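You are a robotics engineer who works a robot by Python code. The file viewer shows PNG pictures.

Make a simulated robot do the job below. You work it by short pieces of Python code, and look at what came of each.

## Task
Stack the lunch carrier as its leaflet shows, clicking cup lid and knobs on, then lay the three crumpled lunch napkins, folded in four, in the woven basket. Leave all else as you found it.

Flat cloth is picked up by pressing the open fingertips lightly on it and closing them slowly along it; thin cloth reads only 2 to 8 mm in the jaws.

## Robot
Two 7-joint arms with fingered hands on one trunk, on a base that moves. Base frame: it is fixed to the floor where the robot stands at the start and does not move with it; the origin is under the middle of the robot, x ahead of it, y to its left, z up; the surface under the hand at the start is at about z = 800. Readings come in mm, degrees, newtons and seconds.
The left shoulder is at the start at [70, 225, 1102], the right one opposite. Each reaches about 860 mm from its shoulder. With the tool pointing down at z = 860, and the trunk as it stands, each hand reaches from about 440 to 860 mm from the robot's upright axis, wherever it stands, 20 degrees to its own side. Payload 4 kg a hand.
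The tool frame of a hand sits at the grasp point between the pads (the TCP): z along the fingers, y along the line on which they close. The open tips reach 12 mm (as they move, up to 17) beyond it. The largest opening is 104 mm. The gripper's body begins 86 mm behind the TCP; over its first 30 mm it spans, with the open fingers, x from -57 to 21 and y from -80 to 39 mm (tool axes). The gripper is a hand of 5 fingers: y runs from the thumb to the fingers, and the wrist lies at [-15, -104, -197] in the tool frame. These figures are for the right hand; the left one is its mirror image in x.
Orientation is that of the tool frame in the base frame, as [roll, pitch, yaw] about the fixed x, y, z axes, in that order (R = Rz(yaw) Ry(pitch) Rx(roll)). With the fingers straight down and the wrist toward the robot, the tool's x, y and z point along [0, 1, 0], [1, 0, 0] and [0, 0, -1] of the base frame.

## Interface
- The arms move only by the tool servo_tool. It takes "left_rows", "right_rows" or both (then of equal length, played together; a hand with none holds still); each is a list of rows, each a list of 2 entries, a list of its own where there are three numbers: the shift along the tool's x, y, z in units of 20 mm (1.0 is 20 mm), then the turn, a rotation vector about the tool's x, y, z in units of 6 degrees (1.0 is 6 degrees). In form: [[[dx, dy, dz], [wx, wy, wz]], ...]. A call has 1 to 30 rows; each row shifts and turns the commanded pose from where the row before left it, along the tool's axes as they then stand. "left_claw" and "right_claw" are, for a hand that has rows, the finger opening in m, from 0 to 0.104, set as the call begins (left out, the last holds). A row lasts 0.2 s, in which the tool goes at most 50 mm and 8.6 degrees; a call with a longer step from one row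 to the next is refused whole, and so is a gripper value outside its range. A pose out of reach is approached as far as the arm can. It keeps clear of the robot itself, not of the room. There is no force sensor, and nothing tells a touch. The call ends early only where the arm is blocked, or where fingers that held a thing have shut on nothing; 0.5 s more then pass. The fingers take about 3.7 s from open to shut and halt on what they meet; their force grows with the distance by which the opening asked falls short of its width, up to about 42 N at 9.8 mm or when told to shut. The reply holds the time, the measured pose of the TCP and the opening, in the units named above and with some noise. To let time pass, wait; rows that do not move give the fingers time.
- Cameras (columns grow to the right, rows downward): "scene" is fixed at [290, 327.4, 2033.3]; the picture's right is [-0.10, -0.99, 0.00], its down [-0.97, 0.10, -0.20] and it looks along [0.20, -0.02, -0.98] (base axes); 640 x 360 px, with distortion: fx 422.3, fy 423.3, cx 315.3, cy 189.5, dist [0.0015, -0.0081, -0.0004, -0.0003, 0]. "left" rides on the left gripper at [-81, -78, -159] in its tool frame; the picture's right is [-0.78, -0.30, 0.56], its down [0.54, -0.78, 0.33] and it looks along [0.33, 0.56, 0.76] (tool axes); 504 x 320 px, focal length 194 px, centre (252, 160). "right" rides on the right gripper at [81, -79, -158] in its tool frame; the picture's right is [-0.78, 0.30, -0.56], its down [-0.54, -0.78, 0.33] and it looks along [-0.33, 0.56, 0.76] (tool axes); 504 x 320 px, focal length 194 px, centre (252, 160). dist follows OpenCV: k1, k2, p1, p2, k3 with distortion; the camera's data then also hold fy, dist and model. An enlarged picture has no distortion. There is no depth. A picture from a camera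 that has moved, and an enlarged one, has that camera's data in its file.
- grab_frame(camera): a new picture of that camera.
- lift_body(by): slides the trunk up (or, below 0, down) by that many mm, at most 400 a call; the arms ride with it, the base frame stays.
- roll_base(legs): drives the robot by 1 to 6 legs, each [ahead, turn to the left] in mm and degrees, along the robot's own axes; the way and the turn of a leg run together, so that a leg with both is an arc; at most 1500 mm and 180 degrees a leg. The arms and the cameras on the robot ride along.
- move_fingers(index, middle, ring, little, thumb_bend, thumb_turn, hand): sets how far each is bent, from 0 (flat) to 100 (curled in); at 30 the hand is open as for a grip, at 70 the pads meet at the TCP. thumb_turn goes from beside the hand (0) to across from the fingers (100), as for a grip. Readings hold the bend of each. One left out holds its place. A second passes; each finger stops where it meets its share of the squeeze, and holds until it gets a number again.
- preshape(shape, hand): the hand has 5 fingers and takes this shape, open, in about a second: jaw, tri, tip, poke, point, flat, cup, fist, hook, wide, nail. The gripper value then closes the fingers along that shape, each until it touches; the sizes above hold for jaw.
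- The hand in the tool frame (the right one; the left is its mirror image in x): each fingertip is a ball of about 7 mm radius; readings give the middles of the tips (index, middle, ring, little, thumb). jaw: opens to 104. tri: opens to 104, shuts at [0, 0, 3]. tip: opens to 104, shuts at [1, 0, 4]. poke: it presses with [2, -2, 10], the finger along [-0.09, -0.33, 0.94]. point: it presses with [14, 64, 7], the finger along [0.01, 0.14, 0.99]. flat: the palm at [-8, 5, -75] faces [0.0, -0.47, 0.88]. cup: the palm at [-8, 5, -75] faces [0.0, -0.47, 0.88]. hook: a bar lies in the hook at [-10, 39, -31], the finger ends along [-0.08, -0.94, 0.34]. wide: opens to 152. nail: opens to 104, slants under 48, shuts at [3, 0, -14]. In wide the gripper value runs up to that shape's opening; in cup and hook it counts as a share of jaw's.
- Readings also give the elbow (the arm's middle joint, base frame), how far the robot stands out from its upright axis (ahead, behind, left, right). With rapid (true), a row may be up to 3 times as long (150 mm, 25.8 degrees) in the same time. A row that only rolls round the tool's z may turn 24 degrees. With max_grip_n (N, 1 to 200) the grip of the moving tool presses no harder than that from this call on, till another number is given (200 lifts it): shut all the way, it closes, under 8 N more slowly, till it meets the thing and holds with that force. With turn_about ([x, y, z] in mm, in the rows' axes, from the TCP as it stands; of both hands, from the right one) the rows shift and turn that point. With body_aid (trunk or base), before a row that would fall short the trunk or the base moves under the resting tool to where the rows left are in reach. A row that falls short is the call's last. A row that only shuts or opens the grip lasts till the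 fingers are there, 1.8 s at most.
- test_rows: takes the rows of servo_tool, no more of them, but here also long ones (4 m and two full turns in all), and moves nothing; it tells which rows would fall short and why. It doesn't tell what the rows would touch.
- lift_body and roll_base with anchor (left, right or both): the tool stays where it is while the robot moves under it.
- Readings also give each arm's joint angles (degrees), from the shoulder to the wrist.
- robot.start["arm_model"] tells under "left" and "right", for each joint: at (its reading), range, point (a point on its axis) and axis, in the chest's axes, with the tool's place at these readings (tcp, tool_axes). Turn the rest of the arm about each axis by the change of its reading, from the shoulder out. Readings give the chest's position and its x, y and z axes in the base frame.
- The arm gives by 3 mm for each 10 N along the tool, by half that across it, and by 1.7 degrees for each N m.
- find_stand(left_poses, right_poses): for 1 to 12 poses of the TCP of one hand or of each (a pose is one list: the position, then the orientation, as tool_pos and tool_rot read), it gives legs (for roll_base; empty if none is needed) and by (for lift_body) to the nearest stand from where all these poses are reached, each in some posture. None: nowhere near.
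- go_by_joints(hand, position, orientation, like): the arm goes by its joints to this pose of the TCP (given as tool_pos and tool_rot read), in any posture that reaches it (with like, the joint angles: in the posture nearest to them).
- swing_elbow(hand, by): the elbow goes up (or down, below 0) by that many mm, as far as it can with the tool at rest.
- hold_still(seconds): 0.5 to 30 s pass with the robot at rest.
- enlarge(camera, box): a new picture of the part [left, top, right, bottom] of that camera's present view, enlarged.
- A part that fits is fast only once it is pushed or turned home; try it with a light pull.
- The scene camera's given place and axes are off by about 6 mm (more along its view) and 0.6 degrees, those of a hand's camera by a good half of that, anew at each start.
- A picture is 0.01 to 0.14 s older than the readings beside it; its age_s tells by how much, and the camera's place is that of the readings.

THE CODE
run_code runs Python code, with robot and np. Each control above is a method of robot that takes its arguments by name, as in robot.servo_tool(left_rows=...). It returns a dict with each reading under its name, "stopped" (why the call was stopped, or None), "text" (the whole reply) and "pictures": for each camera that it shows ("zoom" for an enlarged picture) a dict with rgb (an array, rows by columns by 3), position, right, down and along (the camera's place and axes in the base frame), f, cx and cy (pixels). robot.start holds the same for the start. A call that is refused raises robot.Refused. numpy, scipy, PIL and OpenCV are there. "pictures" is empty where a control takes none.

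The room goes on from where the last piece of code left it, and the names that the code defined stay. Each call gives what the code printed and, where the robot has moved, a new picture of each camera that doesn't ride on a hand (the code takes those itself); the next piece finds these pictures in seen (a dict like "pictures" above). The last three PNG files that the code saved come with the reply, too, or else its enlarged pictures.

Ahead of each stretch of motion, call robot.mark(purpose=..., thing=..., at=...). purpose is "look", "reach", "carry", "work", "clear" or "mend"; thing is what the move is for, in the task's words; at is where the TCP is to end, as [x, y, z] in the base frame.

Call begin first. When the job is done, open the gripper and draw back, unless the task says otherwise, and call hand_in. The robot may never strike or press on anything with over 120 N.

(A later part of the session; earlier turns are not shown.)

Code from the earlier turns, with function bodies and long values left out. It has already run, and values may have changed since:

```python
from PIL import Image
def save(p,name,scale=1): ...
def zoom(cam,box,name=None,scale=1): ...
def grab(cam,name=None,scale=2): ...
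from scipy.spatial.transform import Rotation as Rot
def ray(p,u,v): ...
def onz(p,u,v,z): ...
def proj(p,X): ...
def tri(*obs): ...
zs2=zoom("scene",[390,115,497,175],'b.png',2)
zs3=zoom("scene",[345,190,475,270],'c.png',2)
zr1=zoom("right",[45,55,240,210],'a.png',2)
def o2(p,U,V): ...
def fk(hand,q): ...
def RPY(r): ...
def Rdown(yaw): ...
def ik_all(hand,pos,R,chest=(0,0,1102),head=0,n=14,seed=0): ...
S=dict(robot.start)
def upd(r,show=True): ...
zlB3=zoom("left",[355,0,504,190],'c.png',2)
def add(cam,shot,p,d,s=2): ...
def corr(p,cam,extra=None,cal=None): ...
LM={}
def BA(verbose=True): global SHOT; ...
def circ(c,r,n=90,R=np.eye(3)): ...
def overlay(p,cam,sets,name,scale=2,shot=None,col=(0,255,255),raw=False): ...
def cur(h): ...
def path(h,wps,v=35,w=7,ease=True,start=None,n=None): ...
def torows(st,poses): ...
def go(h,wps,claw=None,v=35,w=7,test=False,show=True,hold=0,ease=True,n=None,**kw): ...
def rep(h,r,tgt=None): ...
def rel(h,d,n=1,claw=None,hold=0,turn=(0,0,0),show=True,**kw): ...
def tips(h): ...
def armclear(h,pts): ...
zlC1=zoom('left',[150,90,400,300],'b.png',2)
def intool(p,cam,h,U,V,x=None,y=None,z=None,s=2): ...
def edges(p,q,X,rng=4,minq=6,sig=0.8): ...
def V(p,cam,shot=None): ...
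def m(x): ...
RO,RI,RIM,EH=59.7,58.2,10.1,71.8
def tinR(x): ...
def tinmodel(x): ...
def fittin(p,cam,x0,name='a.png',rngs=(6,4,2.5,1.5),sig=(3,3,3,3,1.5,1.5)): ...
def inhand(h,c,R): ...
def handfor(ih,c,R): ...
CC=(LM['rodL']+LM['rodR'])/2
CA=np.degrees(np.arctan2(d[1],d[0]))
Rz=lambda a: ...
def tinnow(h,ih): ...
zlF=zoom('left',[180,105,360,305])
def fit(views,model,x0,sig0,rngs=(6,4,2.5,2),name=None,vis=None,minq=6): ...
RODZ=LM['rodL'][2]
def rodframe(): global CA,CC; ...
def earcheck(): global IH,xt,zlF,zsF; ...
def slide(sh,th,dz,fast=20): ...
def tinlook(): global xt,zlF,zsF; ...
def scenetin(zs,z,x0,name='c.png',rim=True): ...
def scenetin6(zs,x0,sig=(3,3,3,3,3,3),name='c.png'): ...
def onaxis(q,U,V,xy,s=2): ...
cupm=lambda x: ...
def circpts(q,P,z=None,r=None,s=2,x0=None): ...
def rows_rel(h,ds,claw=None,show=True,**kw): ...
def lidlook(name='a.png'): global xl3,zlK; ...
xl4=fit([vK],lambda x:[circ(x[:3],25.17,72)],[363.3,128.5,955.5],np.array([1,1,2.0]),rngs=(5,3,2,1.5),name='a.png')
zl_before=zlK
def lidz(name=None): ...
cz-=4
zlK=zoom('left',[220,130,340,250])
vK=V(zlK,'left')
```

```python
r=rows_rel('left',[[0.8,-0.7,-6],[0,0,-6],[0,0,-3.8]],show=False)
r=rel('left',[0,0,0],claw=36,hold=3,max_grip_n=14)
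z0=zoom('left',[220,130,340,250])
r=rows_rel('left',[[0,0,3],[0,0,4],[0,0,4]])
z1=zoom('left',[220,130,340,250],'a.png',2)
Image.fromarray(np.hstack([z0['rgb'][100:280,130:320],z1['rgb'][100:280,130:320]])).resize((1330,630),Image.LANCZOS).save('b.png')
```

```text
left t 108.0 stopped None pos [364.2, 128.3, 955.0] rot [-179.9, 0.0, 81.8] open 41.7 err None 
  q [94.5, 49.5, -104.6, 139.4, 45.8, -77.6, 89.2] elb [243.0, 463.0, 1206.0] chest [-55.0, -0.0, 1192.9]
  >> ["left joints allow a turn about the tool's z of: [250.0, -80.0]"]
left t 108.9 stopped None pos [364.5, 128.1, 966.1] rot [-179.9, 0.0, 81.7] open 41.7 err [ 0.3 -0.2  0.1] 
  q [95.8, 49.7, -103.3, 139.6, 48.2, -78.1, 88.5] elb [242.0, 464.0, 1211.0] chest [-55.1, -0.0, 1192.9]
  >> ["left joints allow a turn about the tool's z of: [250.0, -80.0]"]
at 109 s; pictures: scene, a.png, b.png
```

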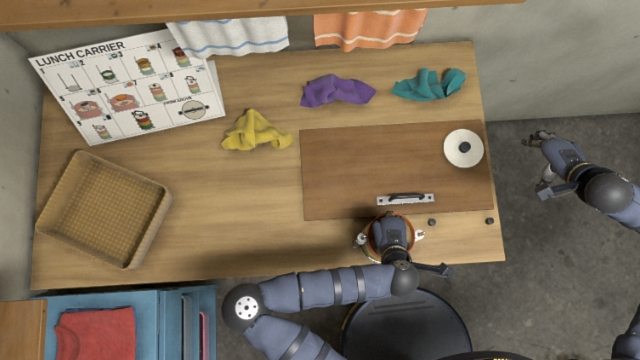

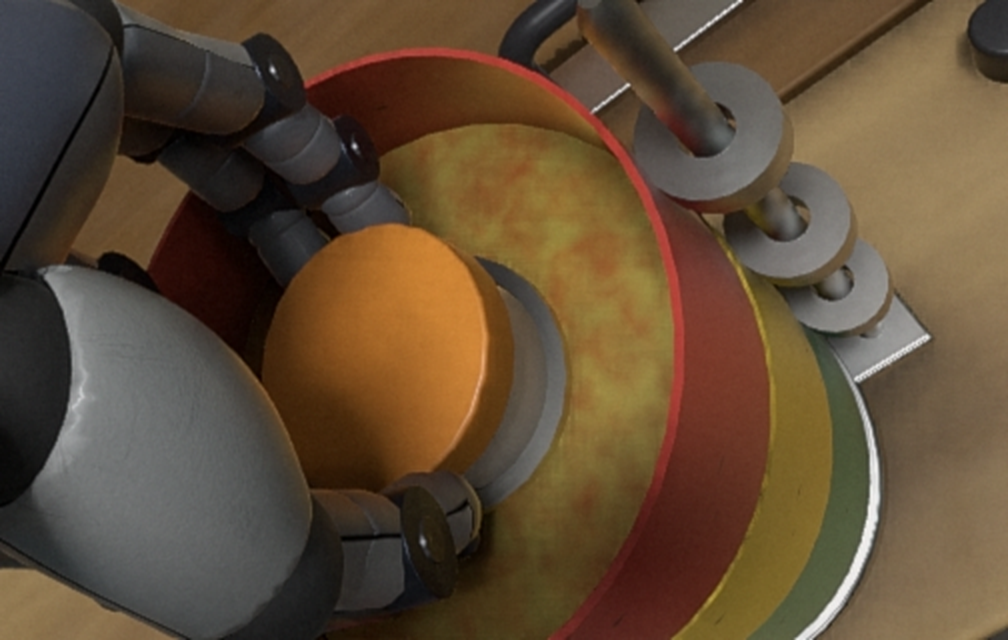

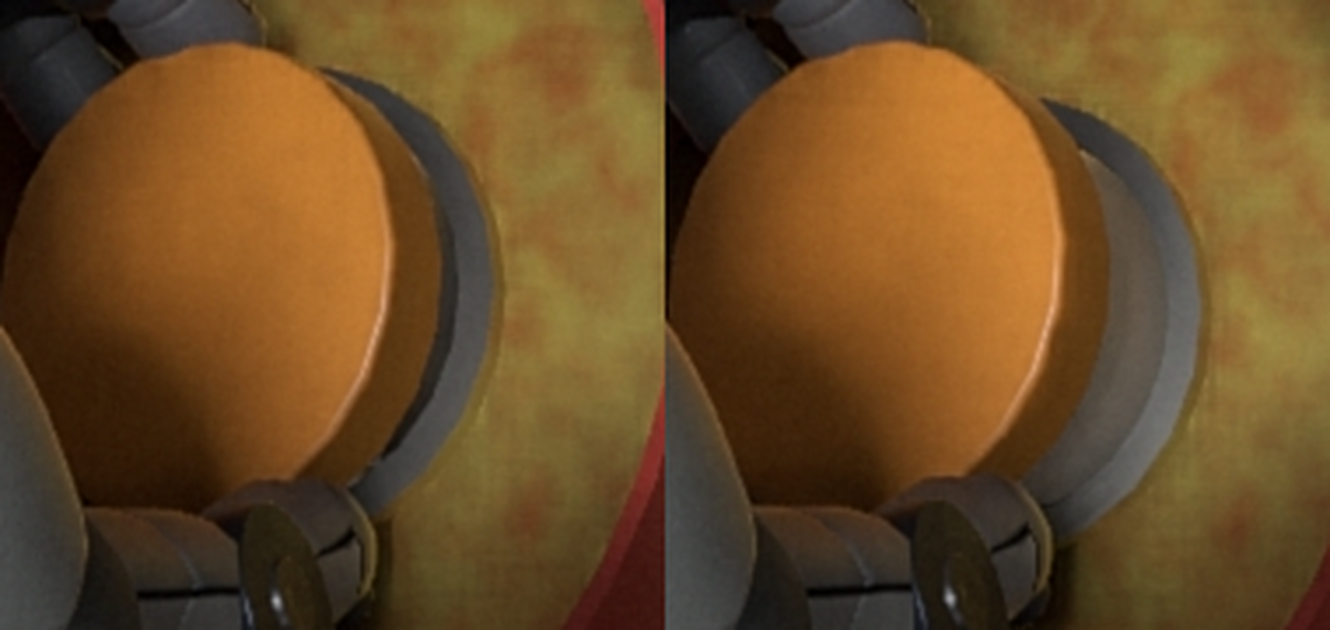

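```python
r=rows_rel('left',[[0,0,2.5],[0,0,2.5]])
z1=zoom('left',[250,155,315,220],'a.png',2)
p,R=cur('left')
overlay(z1,'left',[circ([363.8,128,952],21.9,90),circ([364,128,922+16],21.9,90)],'b.png')
```

```text
left t 109.6 stopped None pos [363.8, 128.1, 970.9] rot [-179.9, 0.0, 81.7] open 41.7 err [-0.7  0.  -0.2] 
  q [96.3, 49.8, -102.7, 139.8, 49.3, -78.4, 88.2] elb [242.0, 464.0, 1214.0] chest [-55.1, -0.0, 1192.9]
  >> ["left joints allow a turn about the tool's z of: [250.0, -80.0]"]
at 110 s; pictures: scene, a.png, b.png
```

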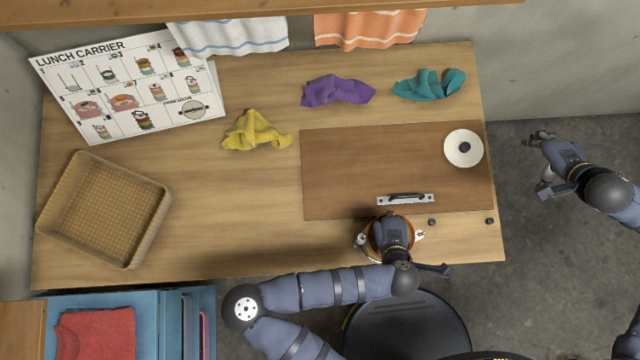

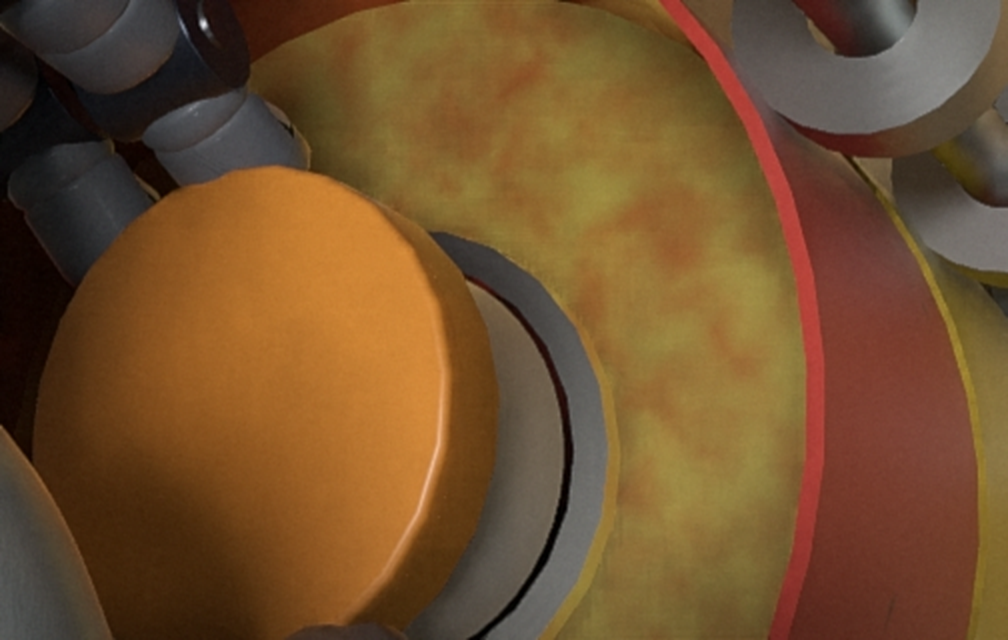

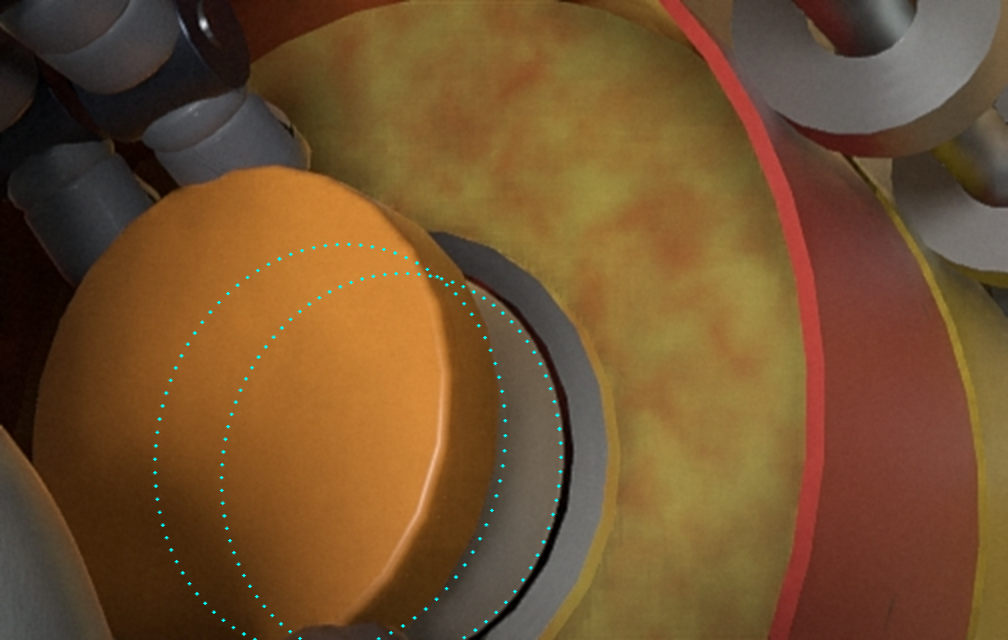

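```python
r=rows_rel('left',[[0,0,-2],[0,0,-3],[0,0,-4],[0,0,-4],[0,0,-2.5],[0,0,-1.5]])
robot.mark(purpose="clear",thing="cup lid",at=[430,420,1030])
r=rel('left',[0,0,1],n=1,claw=56,hold=1,show=False)
lidlook('a.png')
vs=[V(zs2,'scene'),V(zr1,'right','r0'),V(zlC1,'left','lC')]
c0=LM['lidk']
xk=fit(vs,lambda x:[circ(x[:3],x[3],60)],[*c0,15.8],np.array([3,3,3,2]),rngs=(3,2,1.5))
xd=fit(vs,lambda x:[circ(x[:3],x[3],100)],[c0[0],c0[1],817,59.5],np.array([3,3,3,2]),rngs=(4,3,2,1.5))
overlay(zlC1,'left',[circ(xk[:3],xk[3],40),circ(xd[:3],xd[3],80),circ([xk[0],xk[1],xd[2]],xk[3],40)],'b.png',shot='lC')
overlay(zs2,'scene',[circ(xk[:3],xk[3],40),circ(xd[:3],xd[3],80),circ([xk[0],xk[1],xd[2]],xk[3],40)],'c.png')
```

```text
left t 111.2 stopped None pos [364.2, 128.5, 953.9] rot [-179.9, 0.0, 81.8] open 41.3 err [0.4 0.4 0. ] 
  q [93.8, 49.6, -104.1, 139.4, 45.5, -77.8, 89.0] elb [243.0, 464.0, 1203.0] chest [-55.1, -0.0, 1192.9]
  >> ["left joints allow a turn about the tool's z of: [250.0, -80.0]"]
fit [363.44 128.39 954.3 ] sd [0.11 0.08 0.19] n 63 inl 60
in hand [-0.1 -0.5  0.5] [[-10.5, 32.5, 3.5], [9.1, 31.1, 3.8], [24.5, -5.3, -64.2], [36.7, -6.4, -69.7], [1.0, -36.2, 2.4]]
fit [ 610.16 -155.23  835.08   15.32] sd [0.09 0.1  0.24 0.04] n 156 inl 144
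fit [ 609.54 -154.88  818.45   59.73] sd [0.06 0.07 0.17 0.03] n 292 inl 275
at 112 s; pictures: scene, a.png, b.png, c.png
```

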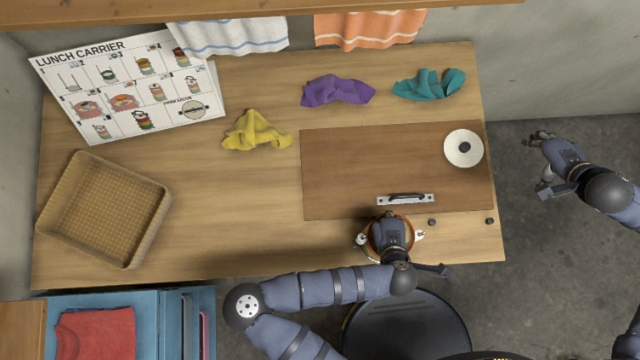

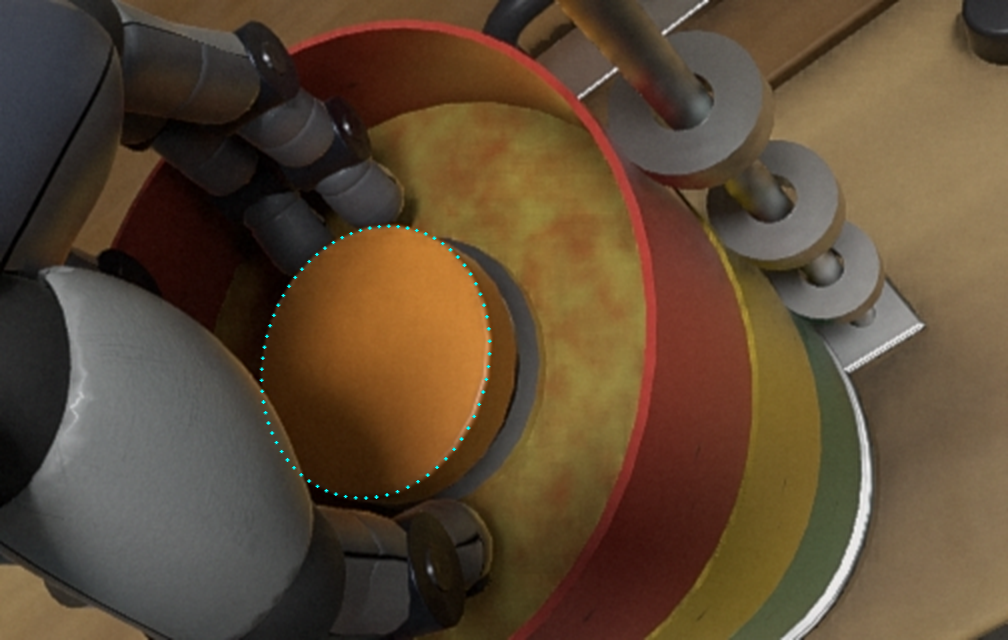

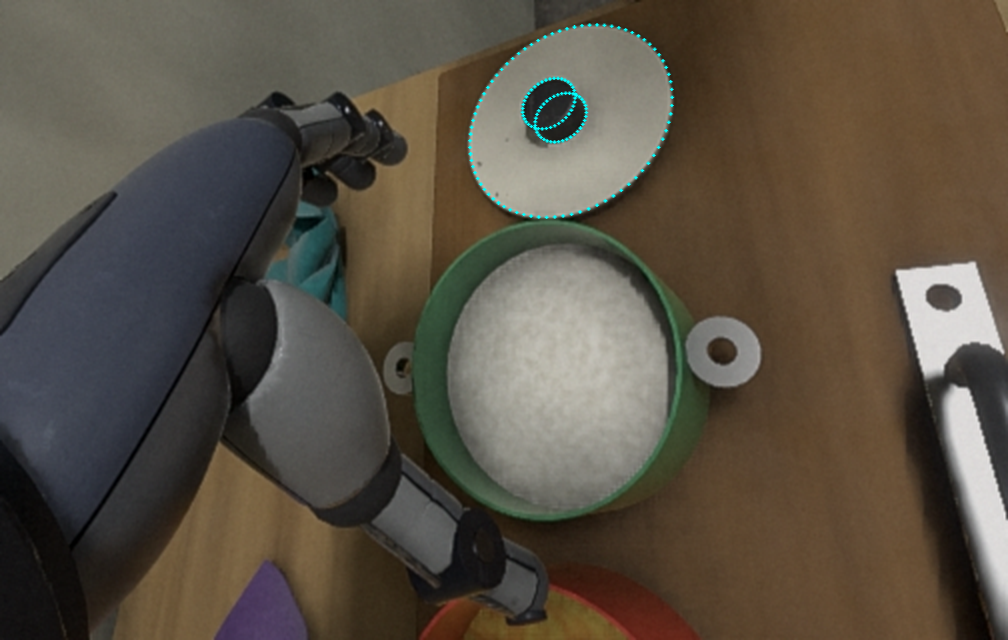

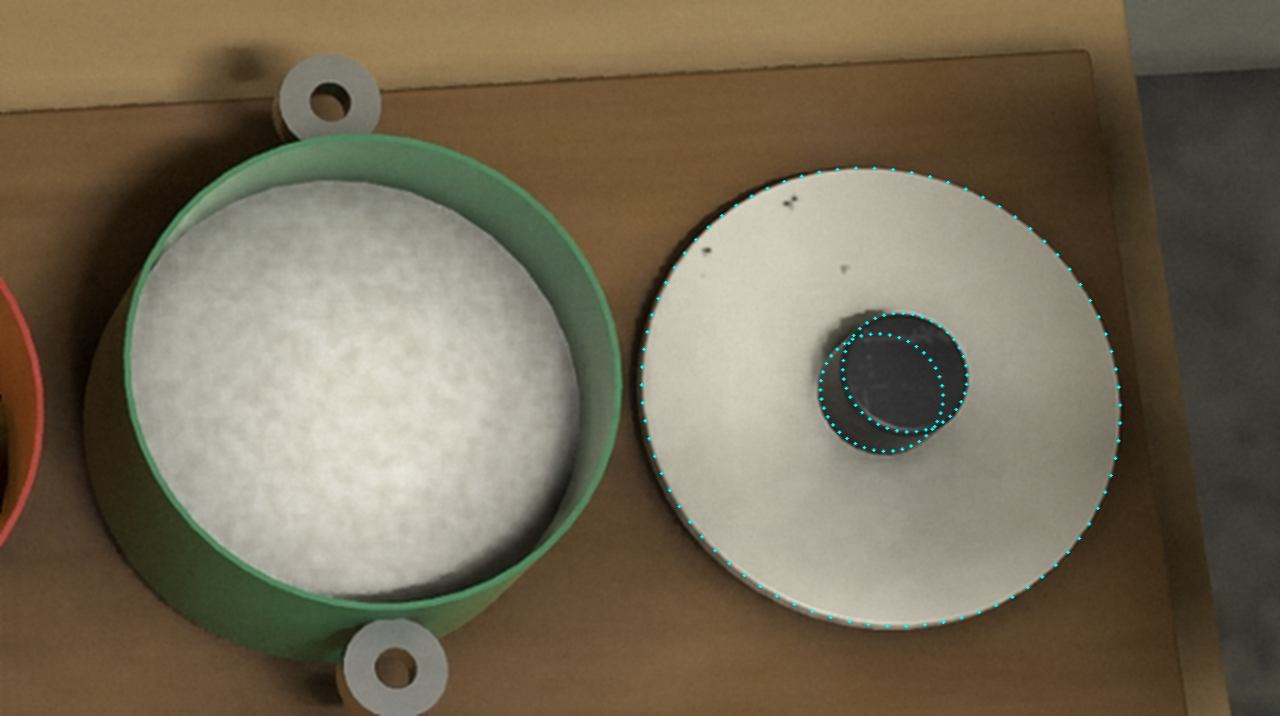

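```python
def go2(wl,wr,cl=None,cr=None,v=35,w=7,test=False,hold=0,show=True,ease=True,n=None,**kw):
    if n is None: n=max(len(path('left',wl,v,w,ease)),len(path('right',wr,v,w,ease)))
    rl=torows(cur('left'),path('left',wl,v,w,ease,n=n))+[[[0,0,0],[0,0,0]]]*hold; rr=torows(cur('right'),path('right',wr,v,w,ease,n=n))+[[[0,0,0],[0,0,0]]]*hold
    if test: print(robot.test_rows(left_rows=rl[:30],right_rows=rr[:30])['text']); return
    for i in range(0,len(rl),30):
        a=dict(left_rows=rl[i:i+30],right_rows=rr[i:i+30])
        if cl is not None: a['left_claw']=cl/1000
        if cr is not None: a['right_claw']=cr/1000
        r=robot.servo_tool(**a,**kw); upd(r,False)
        if r['stopped']: break
    if show: rep('left',r,wl[-1][0]); rep('right',r,wr[-1][0])
    return r
robot.mark(purpose="reach",thing="carrier lid",at=[610,-155,831])
r=upd(robot.preshape(shape="tri",hand="right"),False)
p,R=cur('left')
r=go2([(p+[0,0,35],R),(p+[3,10,85],R),([395,250,1045],78),([440,430,1020],70)],[([575,-165,980],90),([610,-155,870],90)],cr=52,v=32)
zrI=zoom('right',[130,110,300,290]); vI=V(zrI,'right')
xd2=fit([vI],lambda x:[circ(x[:3],59.73,100)],xd[:3],np.array([3,3,3]),rngs=(4,3,2,1.5),name='a.png')
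zsG=zoom('scene',[345,205,435,270]); a=scenetin6(zsG,[363.5,128,960.2,86.8,0,0],sig=(3,3,.2,3,.2,.2),name='c.png')
```

```text
left t 116.3 stopped None pos [439.2, 430.3, 1020.1] rot [180.0, 0.2, 70.6] open 56.6 err [-0.8  0.3  0.1] 
  q [98.1, 88.2, -93.9, 105.7, 92.9, -57.0, -2.1] elb [45.0, 554.0, 1196.0] chest [-55.2, 0.1, 1192.6]
  >> ["left joints allow a turn about the tool's z of: [160.0, -180.0]", "right joints allow a turn about the tool's z of: [100.0, -90.0]"]
right t 116.3 stopped None pos [609.7, -154.4, 869.2] rot [180.0, 0.0, 90.0] open 51.5 err [-0.3  0.6 -0.8] 
  q [61.8, 31.0, -68.1, 81.9, 37.6, -67.5, 50.7] elb [276.0, -379.0, 1061.0] chest [-55.2, 0.1, 1192.6]
  >> ["left joints allow a turn about the tool's z of: [160.0, -180.0]", "right joints allow a turn about the tool's z of: [100.0, -90.0]"]
fit [ 608.48 -154.31  819.41] sd [0.06 0.06 0.16] n 81 inl 81
fit [363.61 128.09 960.23  86.82   0.04  -0.08] sd [0.07 0.06 0.19 0.07 0.19 0.15] n 60 inl 47
at 116 s; pictures: scene, a.png, c.png
```

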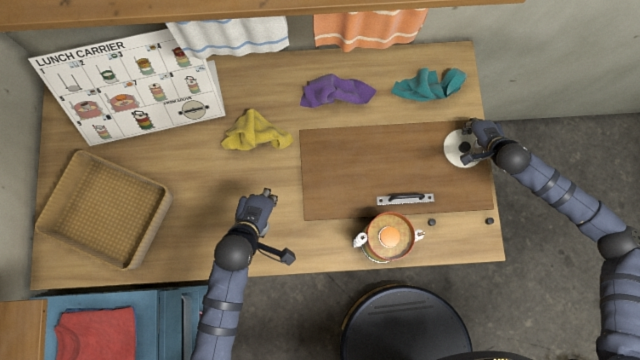

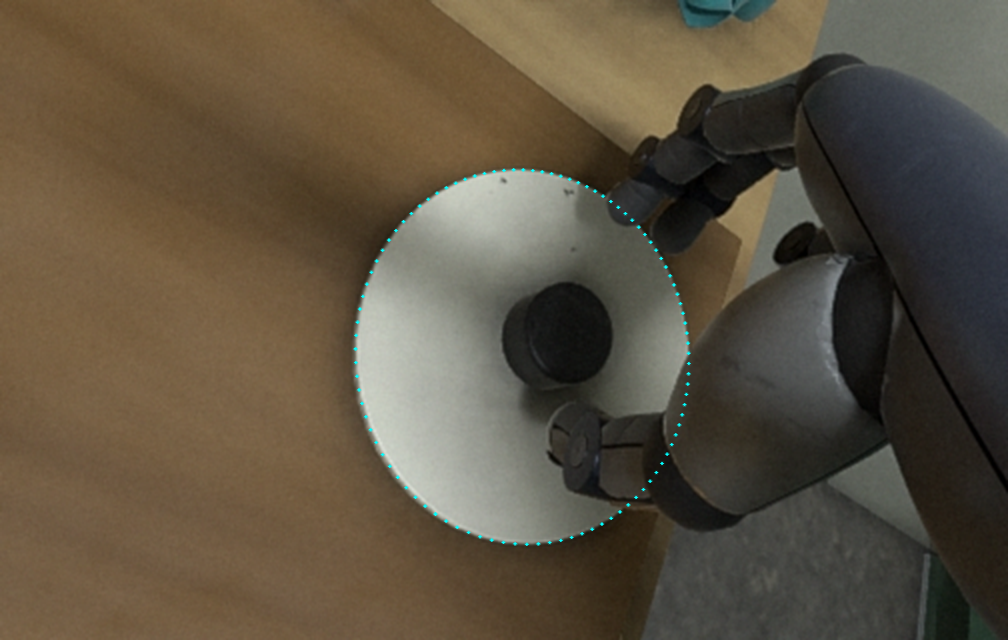

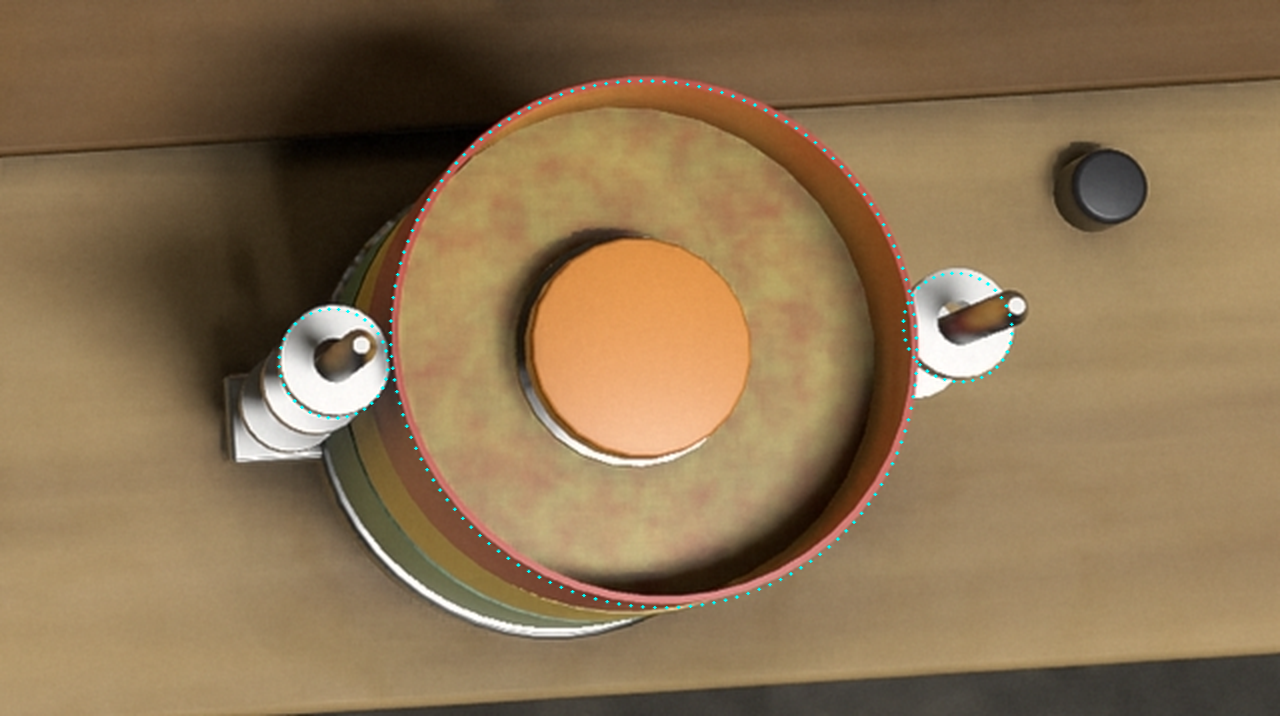

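```python
qs=corr(zsG,'scene')
redc=scenetin(zsG,960.2,[364.5,127.9,87.1],'c.png')
rodL=onz(qs,361/2,345.5/2,RODZ); rodR=onz(qs,1016.5/2,305/2,RODZ); rodframe(); print(rodL,rodR,CC,CA)
r=go('right',[([609.2,-154.5,832],90)],v=15,show=False)
r=rel('right',[0,0,0],claw=15,hold=5,max_grip_n=25)
print(S['right_fingertips'])
robot.mark(purpose="carry",thing="carrier lid",at=[364,128,988])
p,R=cur('right')
r=go('right',[(p+[0,0,55],R)],v=18)
zrI=zoom('right',[130,110,300,290]); vI=V(zrI,'right'); p,R=cur('right')
def discm(rad):
    return lambda x:[circ(x[:3],rad,120,Rot.from_rotvec(np.radians([x[3],x[4],0])).as_matrix())]
xd3=fit([vI],discm(59.73),[*(p+[0,0,-13]),0,0],np.array([3,3,3,1,1]),rngs=(7,5,3,2,1.5),name='a.png')
print(R.T@(xd3[:3]-p))
```

```text
fit [364.54 127.61  86.91] sd [0.03 0.03 0.03] n 163 inl 161
[ 366.7  199.7 1013.6] [ 359.4   56.5 1013.6] [ 363.1  128.1 1013.6] 87.04588306776814
right t 119.5 stopped None pos [609.6, -154.6, 832.5] rot [180.0, 0.0, 90.0] open 20.3 err None 
  q [59.4, 30.1, -70.1, 78.9, 35.4, -62.9, 52.0] elb [272.0, -374.0, 1049.0] chest [-55.1, 0.2, 1193.3]
  >> ["right joints allow a turn about the tool's z of: [90.0, -90.0]"]
[[9.1, 17.1, 4.0], [-8.2, 18.0, 4.5], [-25.4, -6.0, -64.8], [-37.3, -5.9, -70.8], [-0.6, -19.9, 3.0]]
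right t 120.9 stopped None pos [610.1, -154.7, 887.8] rot [180.0, 0.0, 90.0] open 20.3 err [ 0.5 -0.1  0.3] 
  q [63.2, 31.4, -67.5, 83.2, 38.9, -69.4, 50.4] elb [278.0, -381.0, 1069.0] chest [-54.9, 0.1, 1193.3]
  >> ["right joints allow a turn about the tool's z of: [100.0, -100.0]"]
fit [ 608.18 -153.84  874.06    0.1     0.23] sd [0.07 0.07 0.2  0.2  0.2 ] n 74 inl 72
[ 0.9 -1.9 13.7]
at 121 s; pictures: scene, c.png, a.png
```

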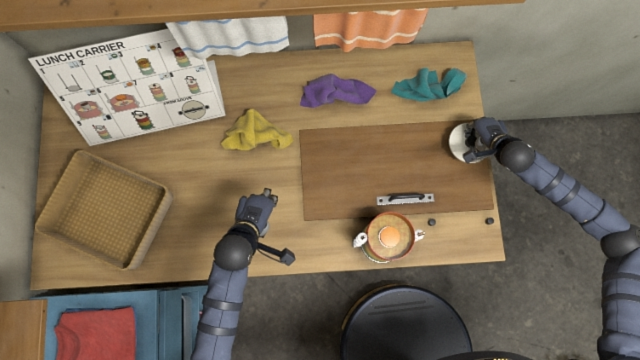

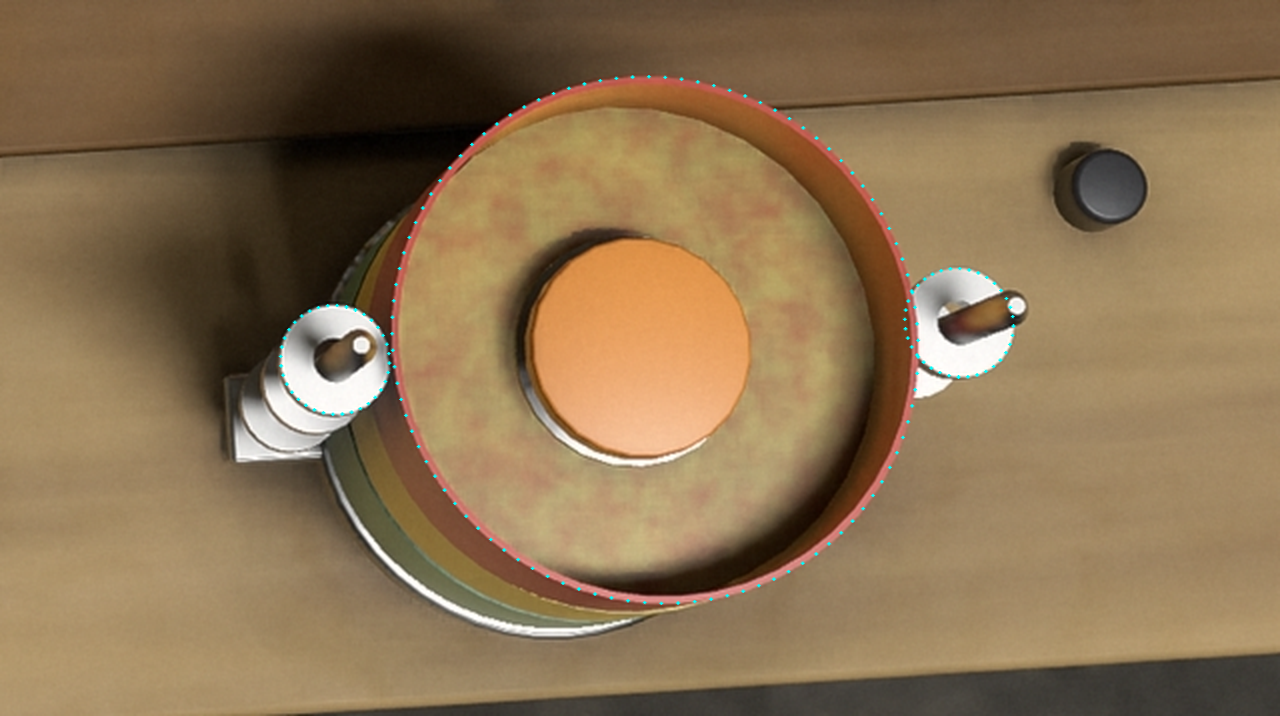

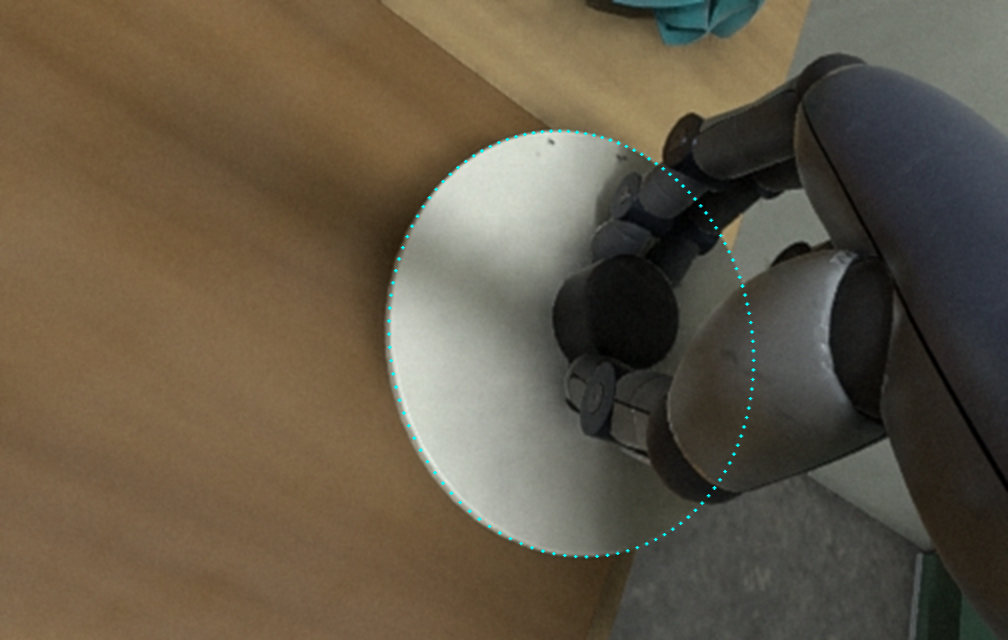

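```python
bigih=np.array([0.3,-1.0,13.7])
Rw=Rdown(92); tgt=np.array([redc[0]-0.4,redc[1],990])-Rw@bigih
wp=[([560,-90,1000],90),([tgt[0]+50,tgt[1]-35,1058],92),([tgt[0],tgt[1],1045],92),(tgt,92)]
r=go('right',wp,v=32)
zrI=zoom('right',[130,110,300,290],'b.png',2); vI=V(zrI,'right'); p,R=cur('right')
xd3=fit([vI],discm(59.73),[*(p+R@[0.9,-1.9,13.7]),0,0],np.array([3,3,3,.5,.5]),rngs=(3,2,1.5))
overlay(zrI,'right',discm(59.73)(xd3)+[circ([redc[0],redc[1],970.2],RO,100),circ(rodL,1.8,8)],'a.png')
zsF=zoom('scene',[345,205,435,270],'c.png',2)
xs=fit([V(zsF,'scene')],lambda x:[circ([x[0],x[1],xd3[2]],59.73,120)],xd3[:2],np.array([3,3]),rngs=(8,5,3,2),name='c.png')
```

```text
right t 124.9 stopped None pos [364.9, 127.6, 1002.7] rot [-179.9, 0.1, 92.0] open 20.3 err [-0.3  0.3 -1. ] 
  q [93.4, -2.6, -91.1, 106.5, 57.4, -98.4, 105.0] elb [343.0, -190.0, 1211.0] chest [-54.9, 0.2, 1192.2]
  >> ["right joints allow a turn about the tool's z of: [70.0, -200.0]"]
fit [362.91 128.37 987.94  -0.78  -1.23] sd [0.06 0.07 0.16 0.19 0.16] n 83 inl 77
fit [364.6  127.69] sd [0.04 0.05] n 79 inl 69
at 125 s; pictures: scene, b.png, a.png, c.png
```

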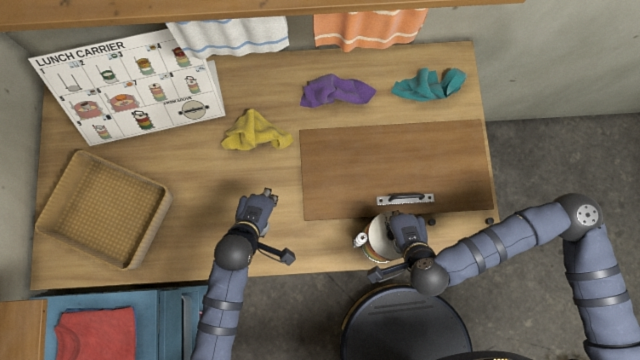

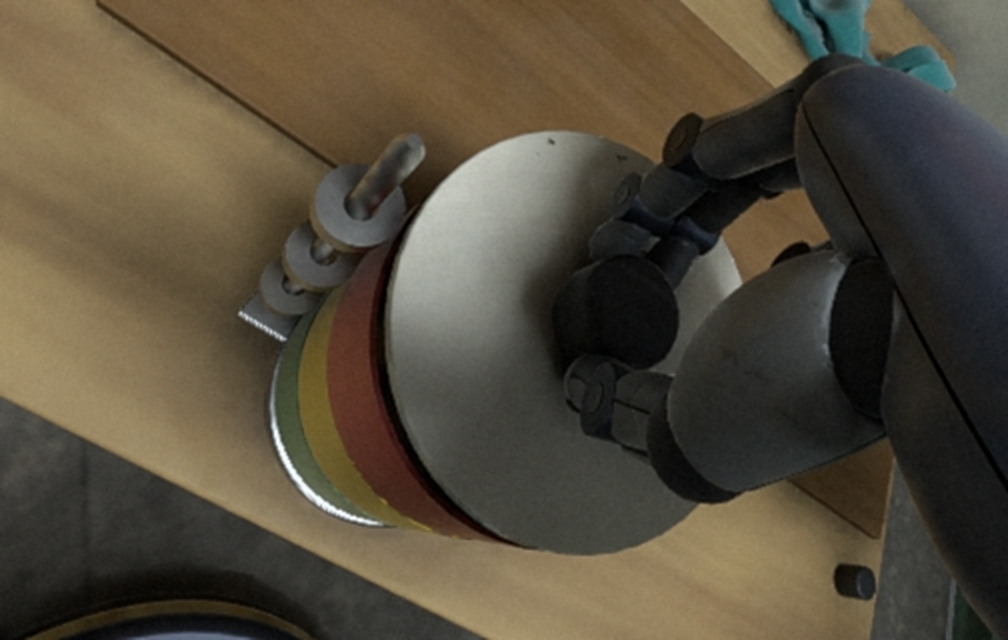

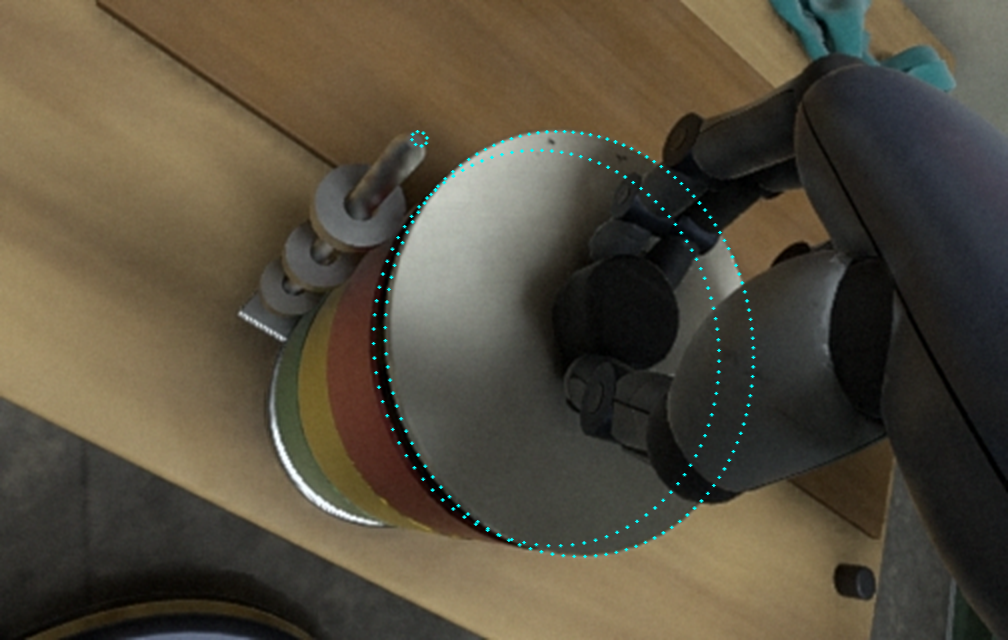

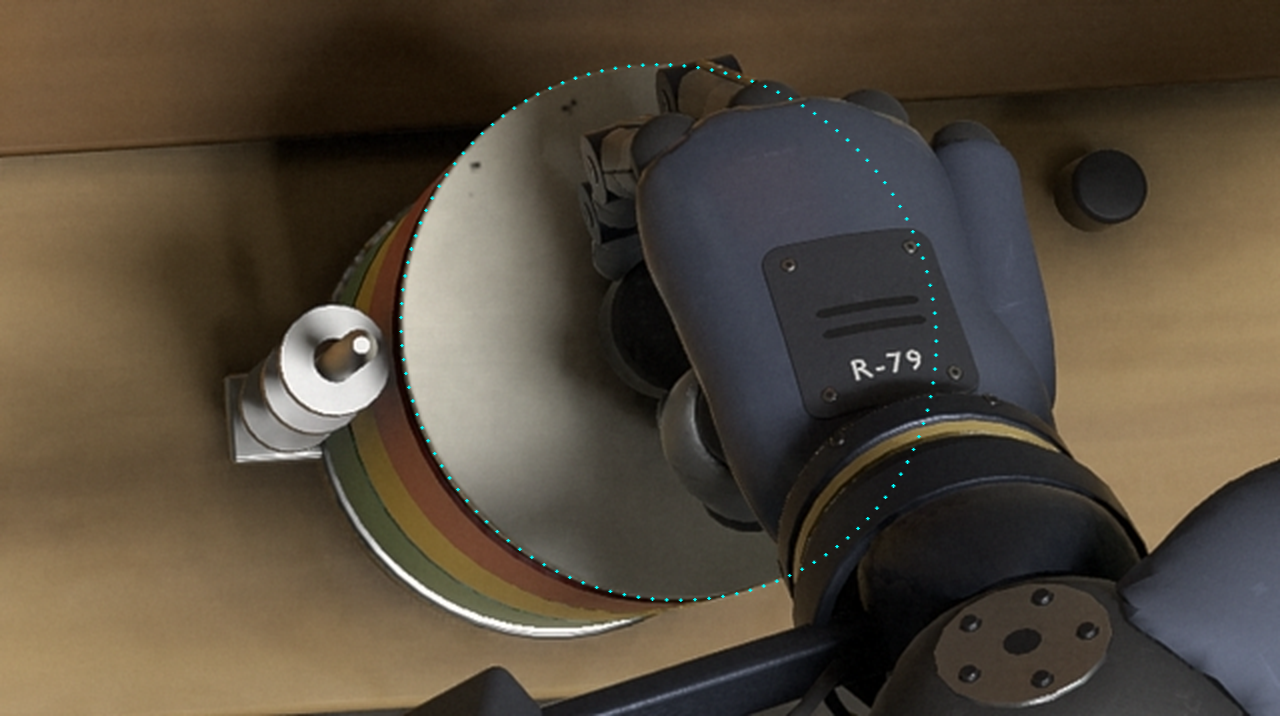

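```python
zrL=zrI
r=rows_rel('right',[[0,0,-4],[0,0,-5],[0,0,-4],[0,0,-2.5],[0,0,-1.5]])
zrI=zoom('right',[130,110,300,290],'b.png',2); vI=V(zrI,'right'); p,R=cur('right')
xd3=fit([vI],discm(59.73),[*(p+R@[0.9,-1.9,13.7]),0,0],np.array([3,3,3,.5,.5]),rngs=(3,2,1.5))
```

```text
right t 126.1 stopped None pos [365.0, 127.3, 989.0] rot [180.0, 0.1, 91.9] open 20.3 err [ 0.1 -0.3  3.3] 
  q [92.0, -2.6, -92.6, 106.6, 55.6, -97.7, 105.6] elb [343.0, -190.0, 1203.0] chest [-55.5, 0.2, 1192.3]
  >> ["right joints allow a turn about the tool's z of: [70.0, -200.0]"]
fit [362.73 128.29 975.05  -0.66  -1.31] sd [0.06 0.08 0.15 0.2  0.16] n 79 inl 73
at 126 s; pictures: scene, b.png
```

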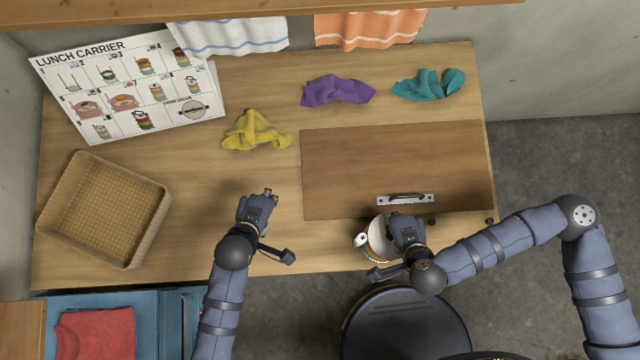

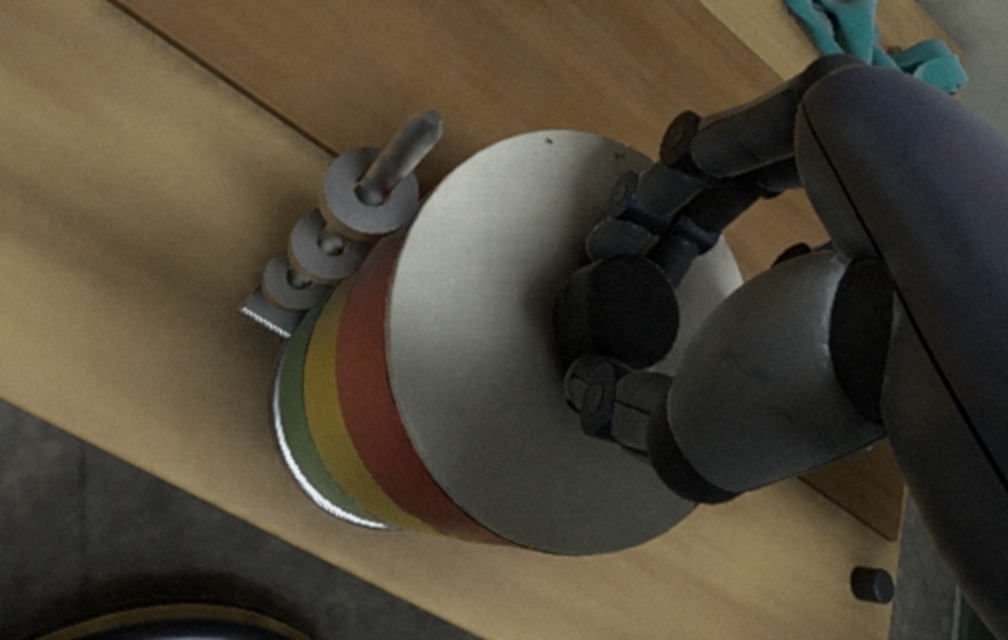

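```python
bm=(LM['bhL']+LM['bhR'])/2; bd=(LM['bhL']-LM['bhR']); bd/=np.linalg.norm(bd); BA_=np.degrees(np.arctan2(bd[1],bd[0])); print(bm,BA_)
def inplane(q,U,Vv,c,n,s=2):
    o,d=ray(q,U/s,Vv/s); return o+d*((c-o)@n)/(d@n)
nb=np.array([bd[1],-bd[0],0])
q=corr(zlB3,'left',SHOT['lB'])
for nm,U,Vv in(('mid',748,460),('top edge',743,447),('low edge',753,473),('legL foot',640,547),('legR foot',847,453)):
    X=inplane(q,U,Vv,bm,nb); print(nm,X,(X-bm)@bd)
q=corr(zlF,'left')
for nm,U,Vv in(('mid',752,45),): print(inplane(q,U,Vv,bm,nb))
q=corr(zs3,'scene'); print(onz(q,620/2,39/2,850),onz(q,620/2,73/2,850))
```

```text
[477.3  42.  814.6] 87.01485091875378
mid [477.4  43.2 865.6] 1.0759494724808458
top edge [477.6  47.  882.9] 4.8766592445022345
low edge [477.1  39.  846.7] -3.071144146748103
legL foot [479.6  86.8 815.4] 44.78194435296253
legR foot [474.9  -3.4 815.2] -45.49216285436383
[476.8  32.3 857.7]
[483.9  40.9 850. ] [473.1  42.6 850. ]
at 126 s; pictures: none, as the robot has not moved
```

```python
robot.mark(purpose="clear",thing="carrier lid",at=[365,127,1035])
r=rel('right',[0,0,3.5],n=1,claw=44,hold=2,show=False)
p,R=cur('right')
robot.mark(purpose="reach",thing="handle",at=[477,42,858])
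r=go('right',[(p+[0,0,22],R),(p+[30,-5,48],91),([470,55,985],88),([bm[0],bm[1],895],87)],v=30,claw=36)
print(armclear('right',[rodL,rodR]))
zrM=zoom('right',[110,90,310,300],'a.png',2); prM=grab('right','b.png')
zsG=zoom('scene',[345,205,435,270],'c.png',2)
```

```text
right t 130.0 stopped None pos [476.9, 42.1, 895.3] rot [-180.0, 0.0, 87.3] open 35.1 err [-0.4  0.1  0.3] 
  q [83.9, 11.5, -100.5, 97.9, 44.9, -81.7, 96.9] elb [340.0, -271.0, 1153.0] chest [-55.0, 0.2, 1191.4]
  >> ["right joints allow a turn about the tool's z of: [110.0, -180.0]"]
[185, 83]
at 130 s; pictures: scene, a.png, b.png, c.png
```

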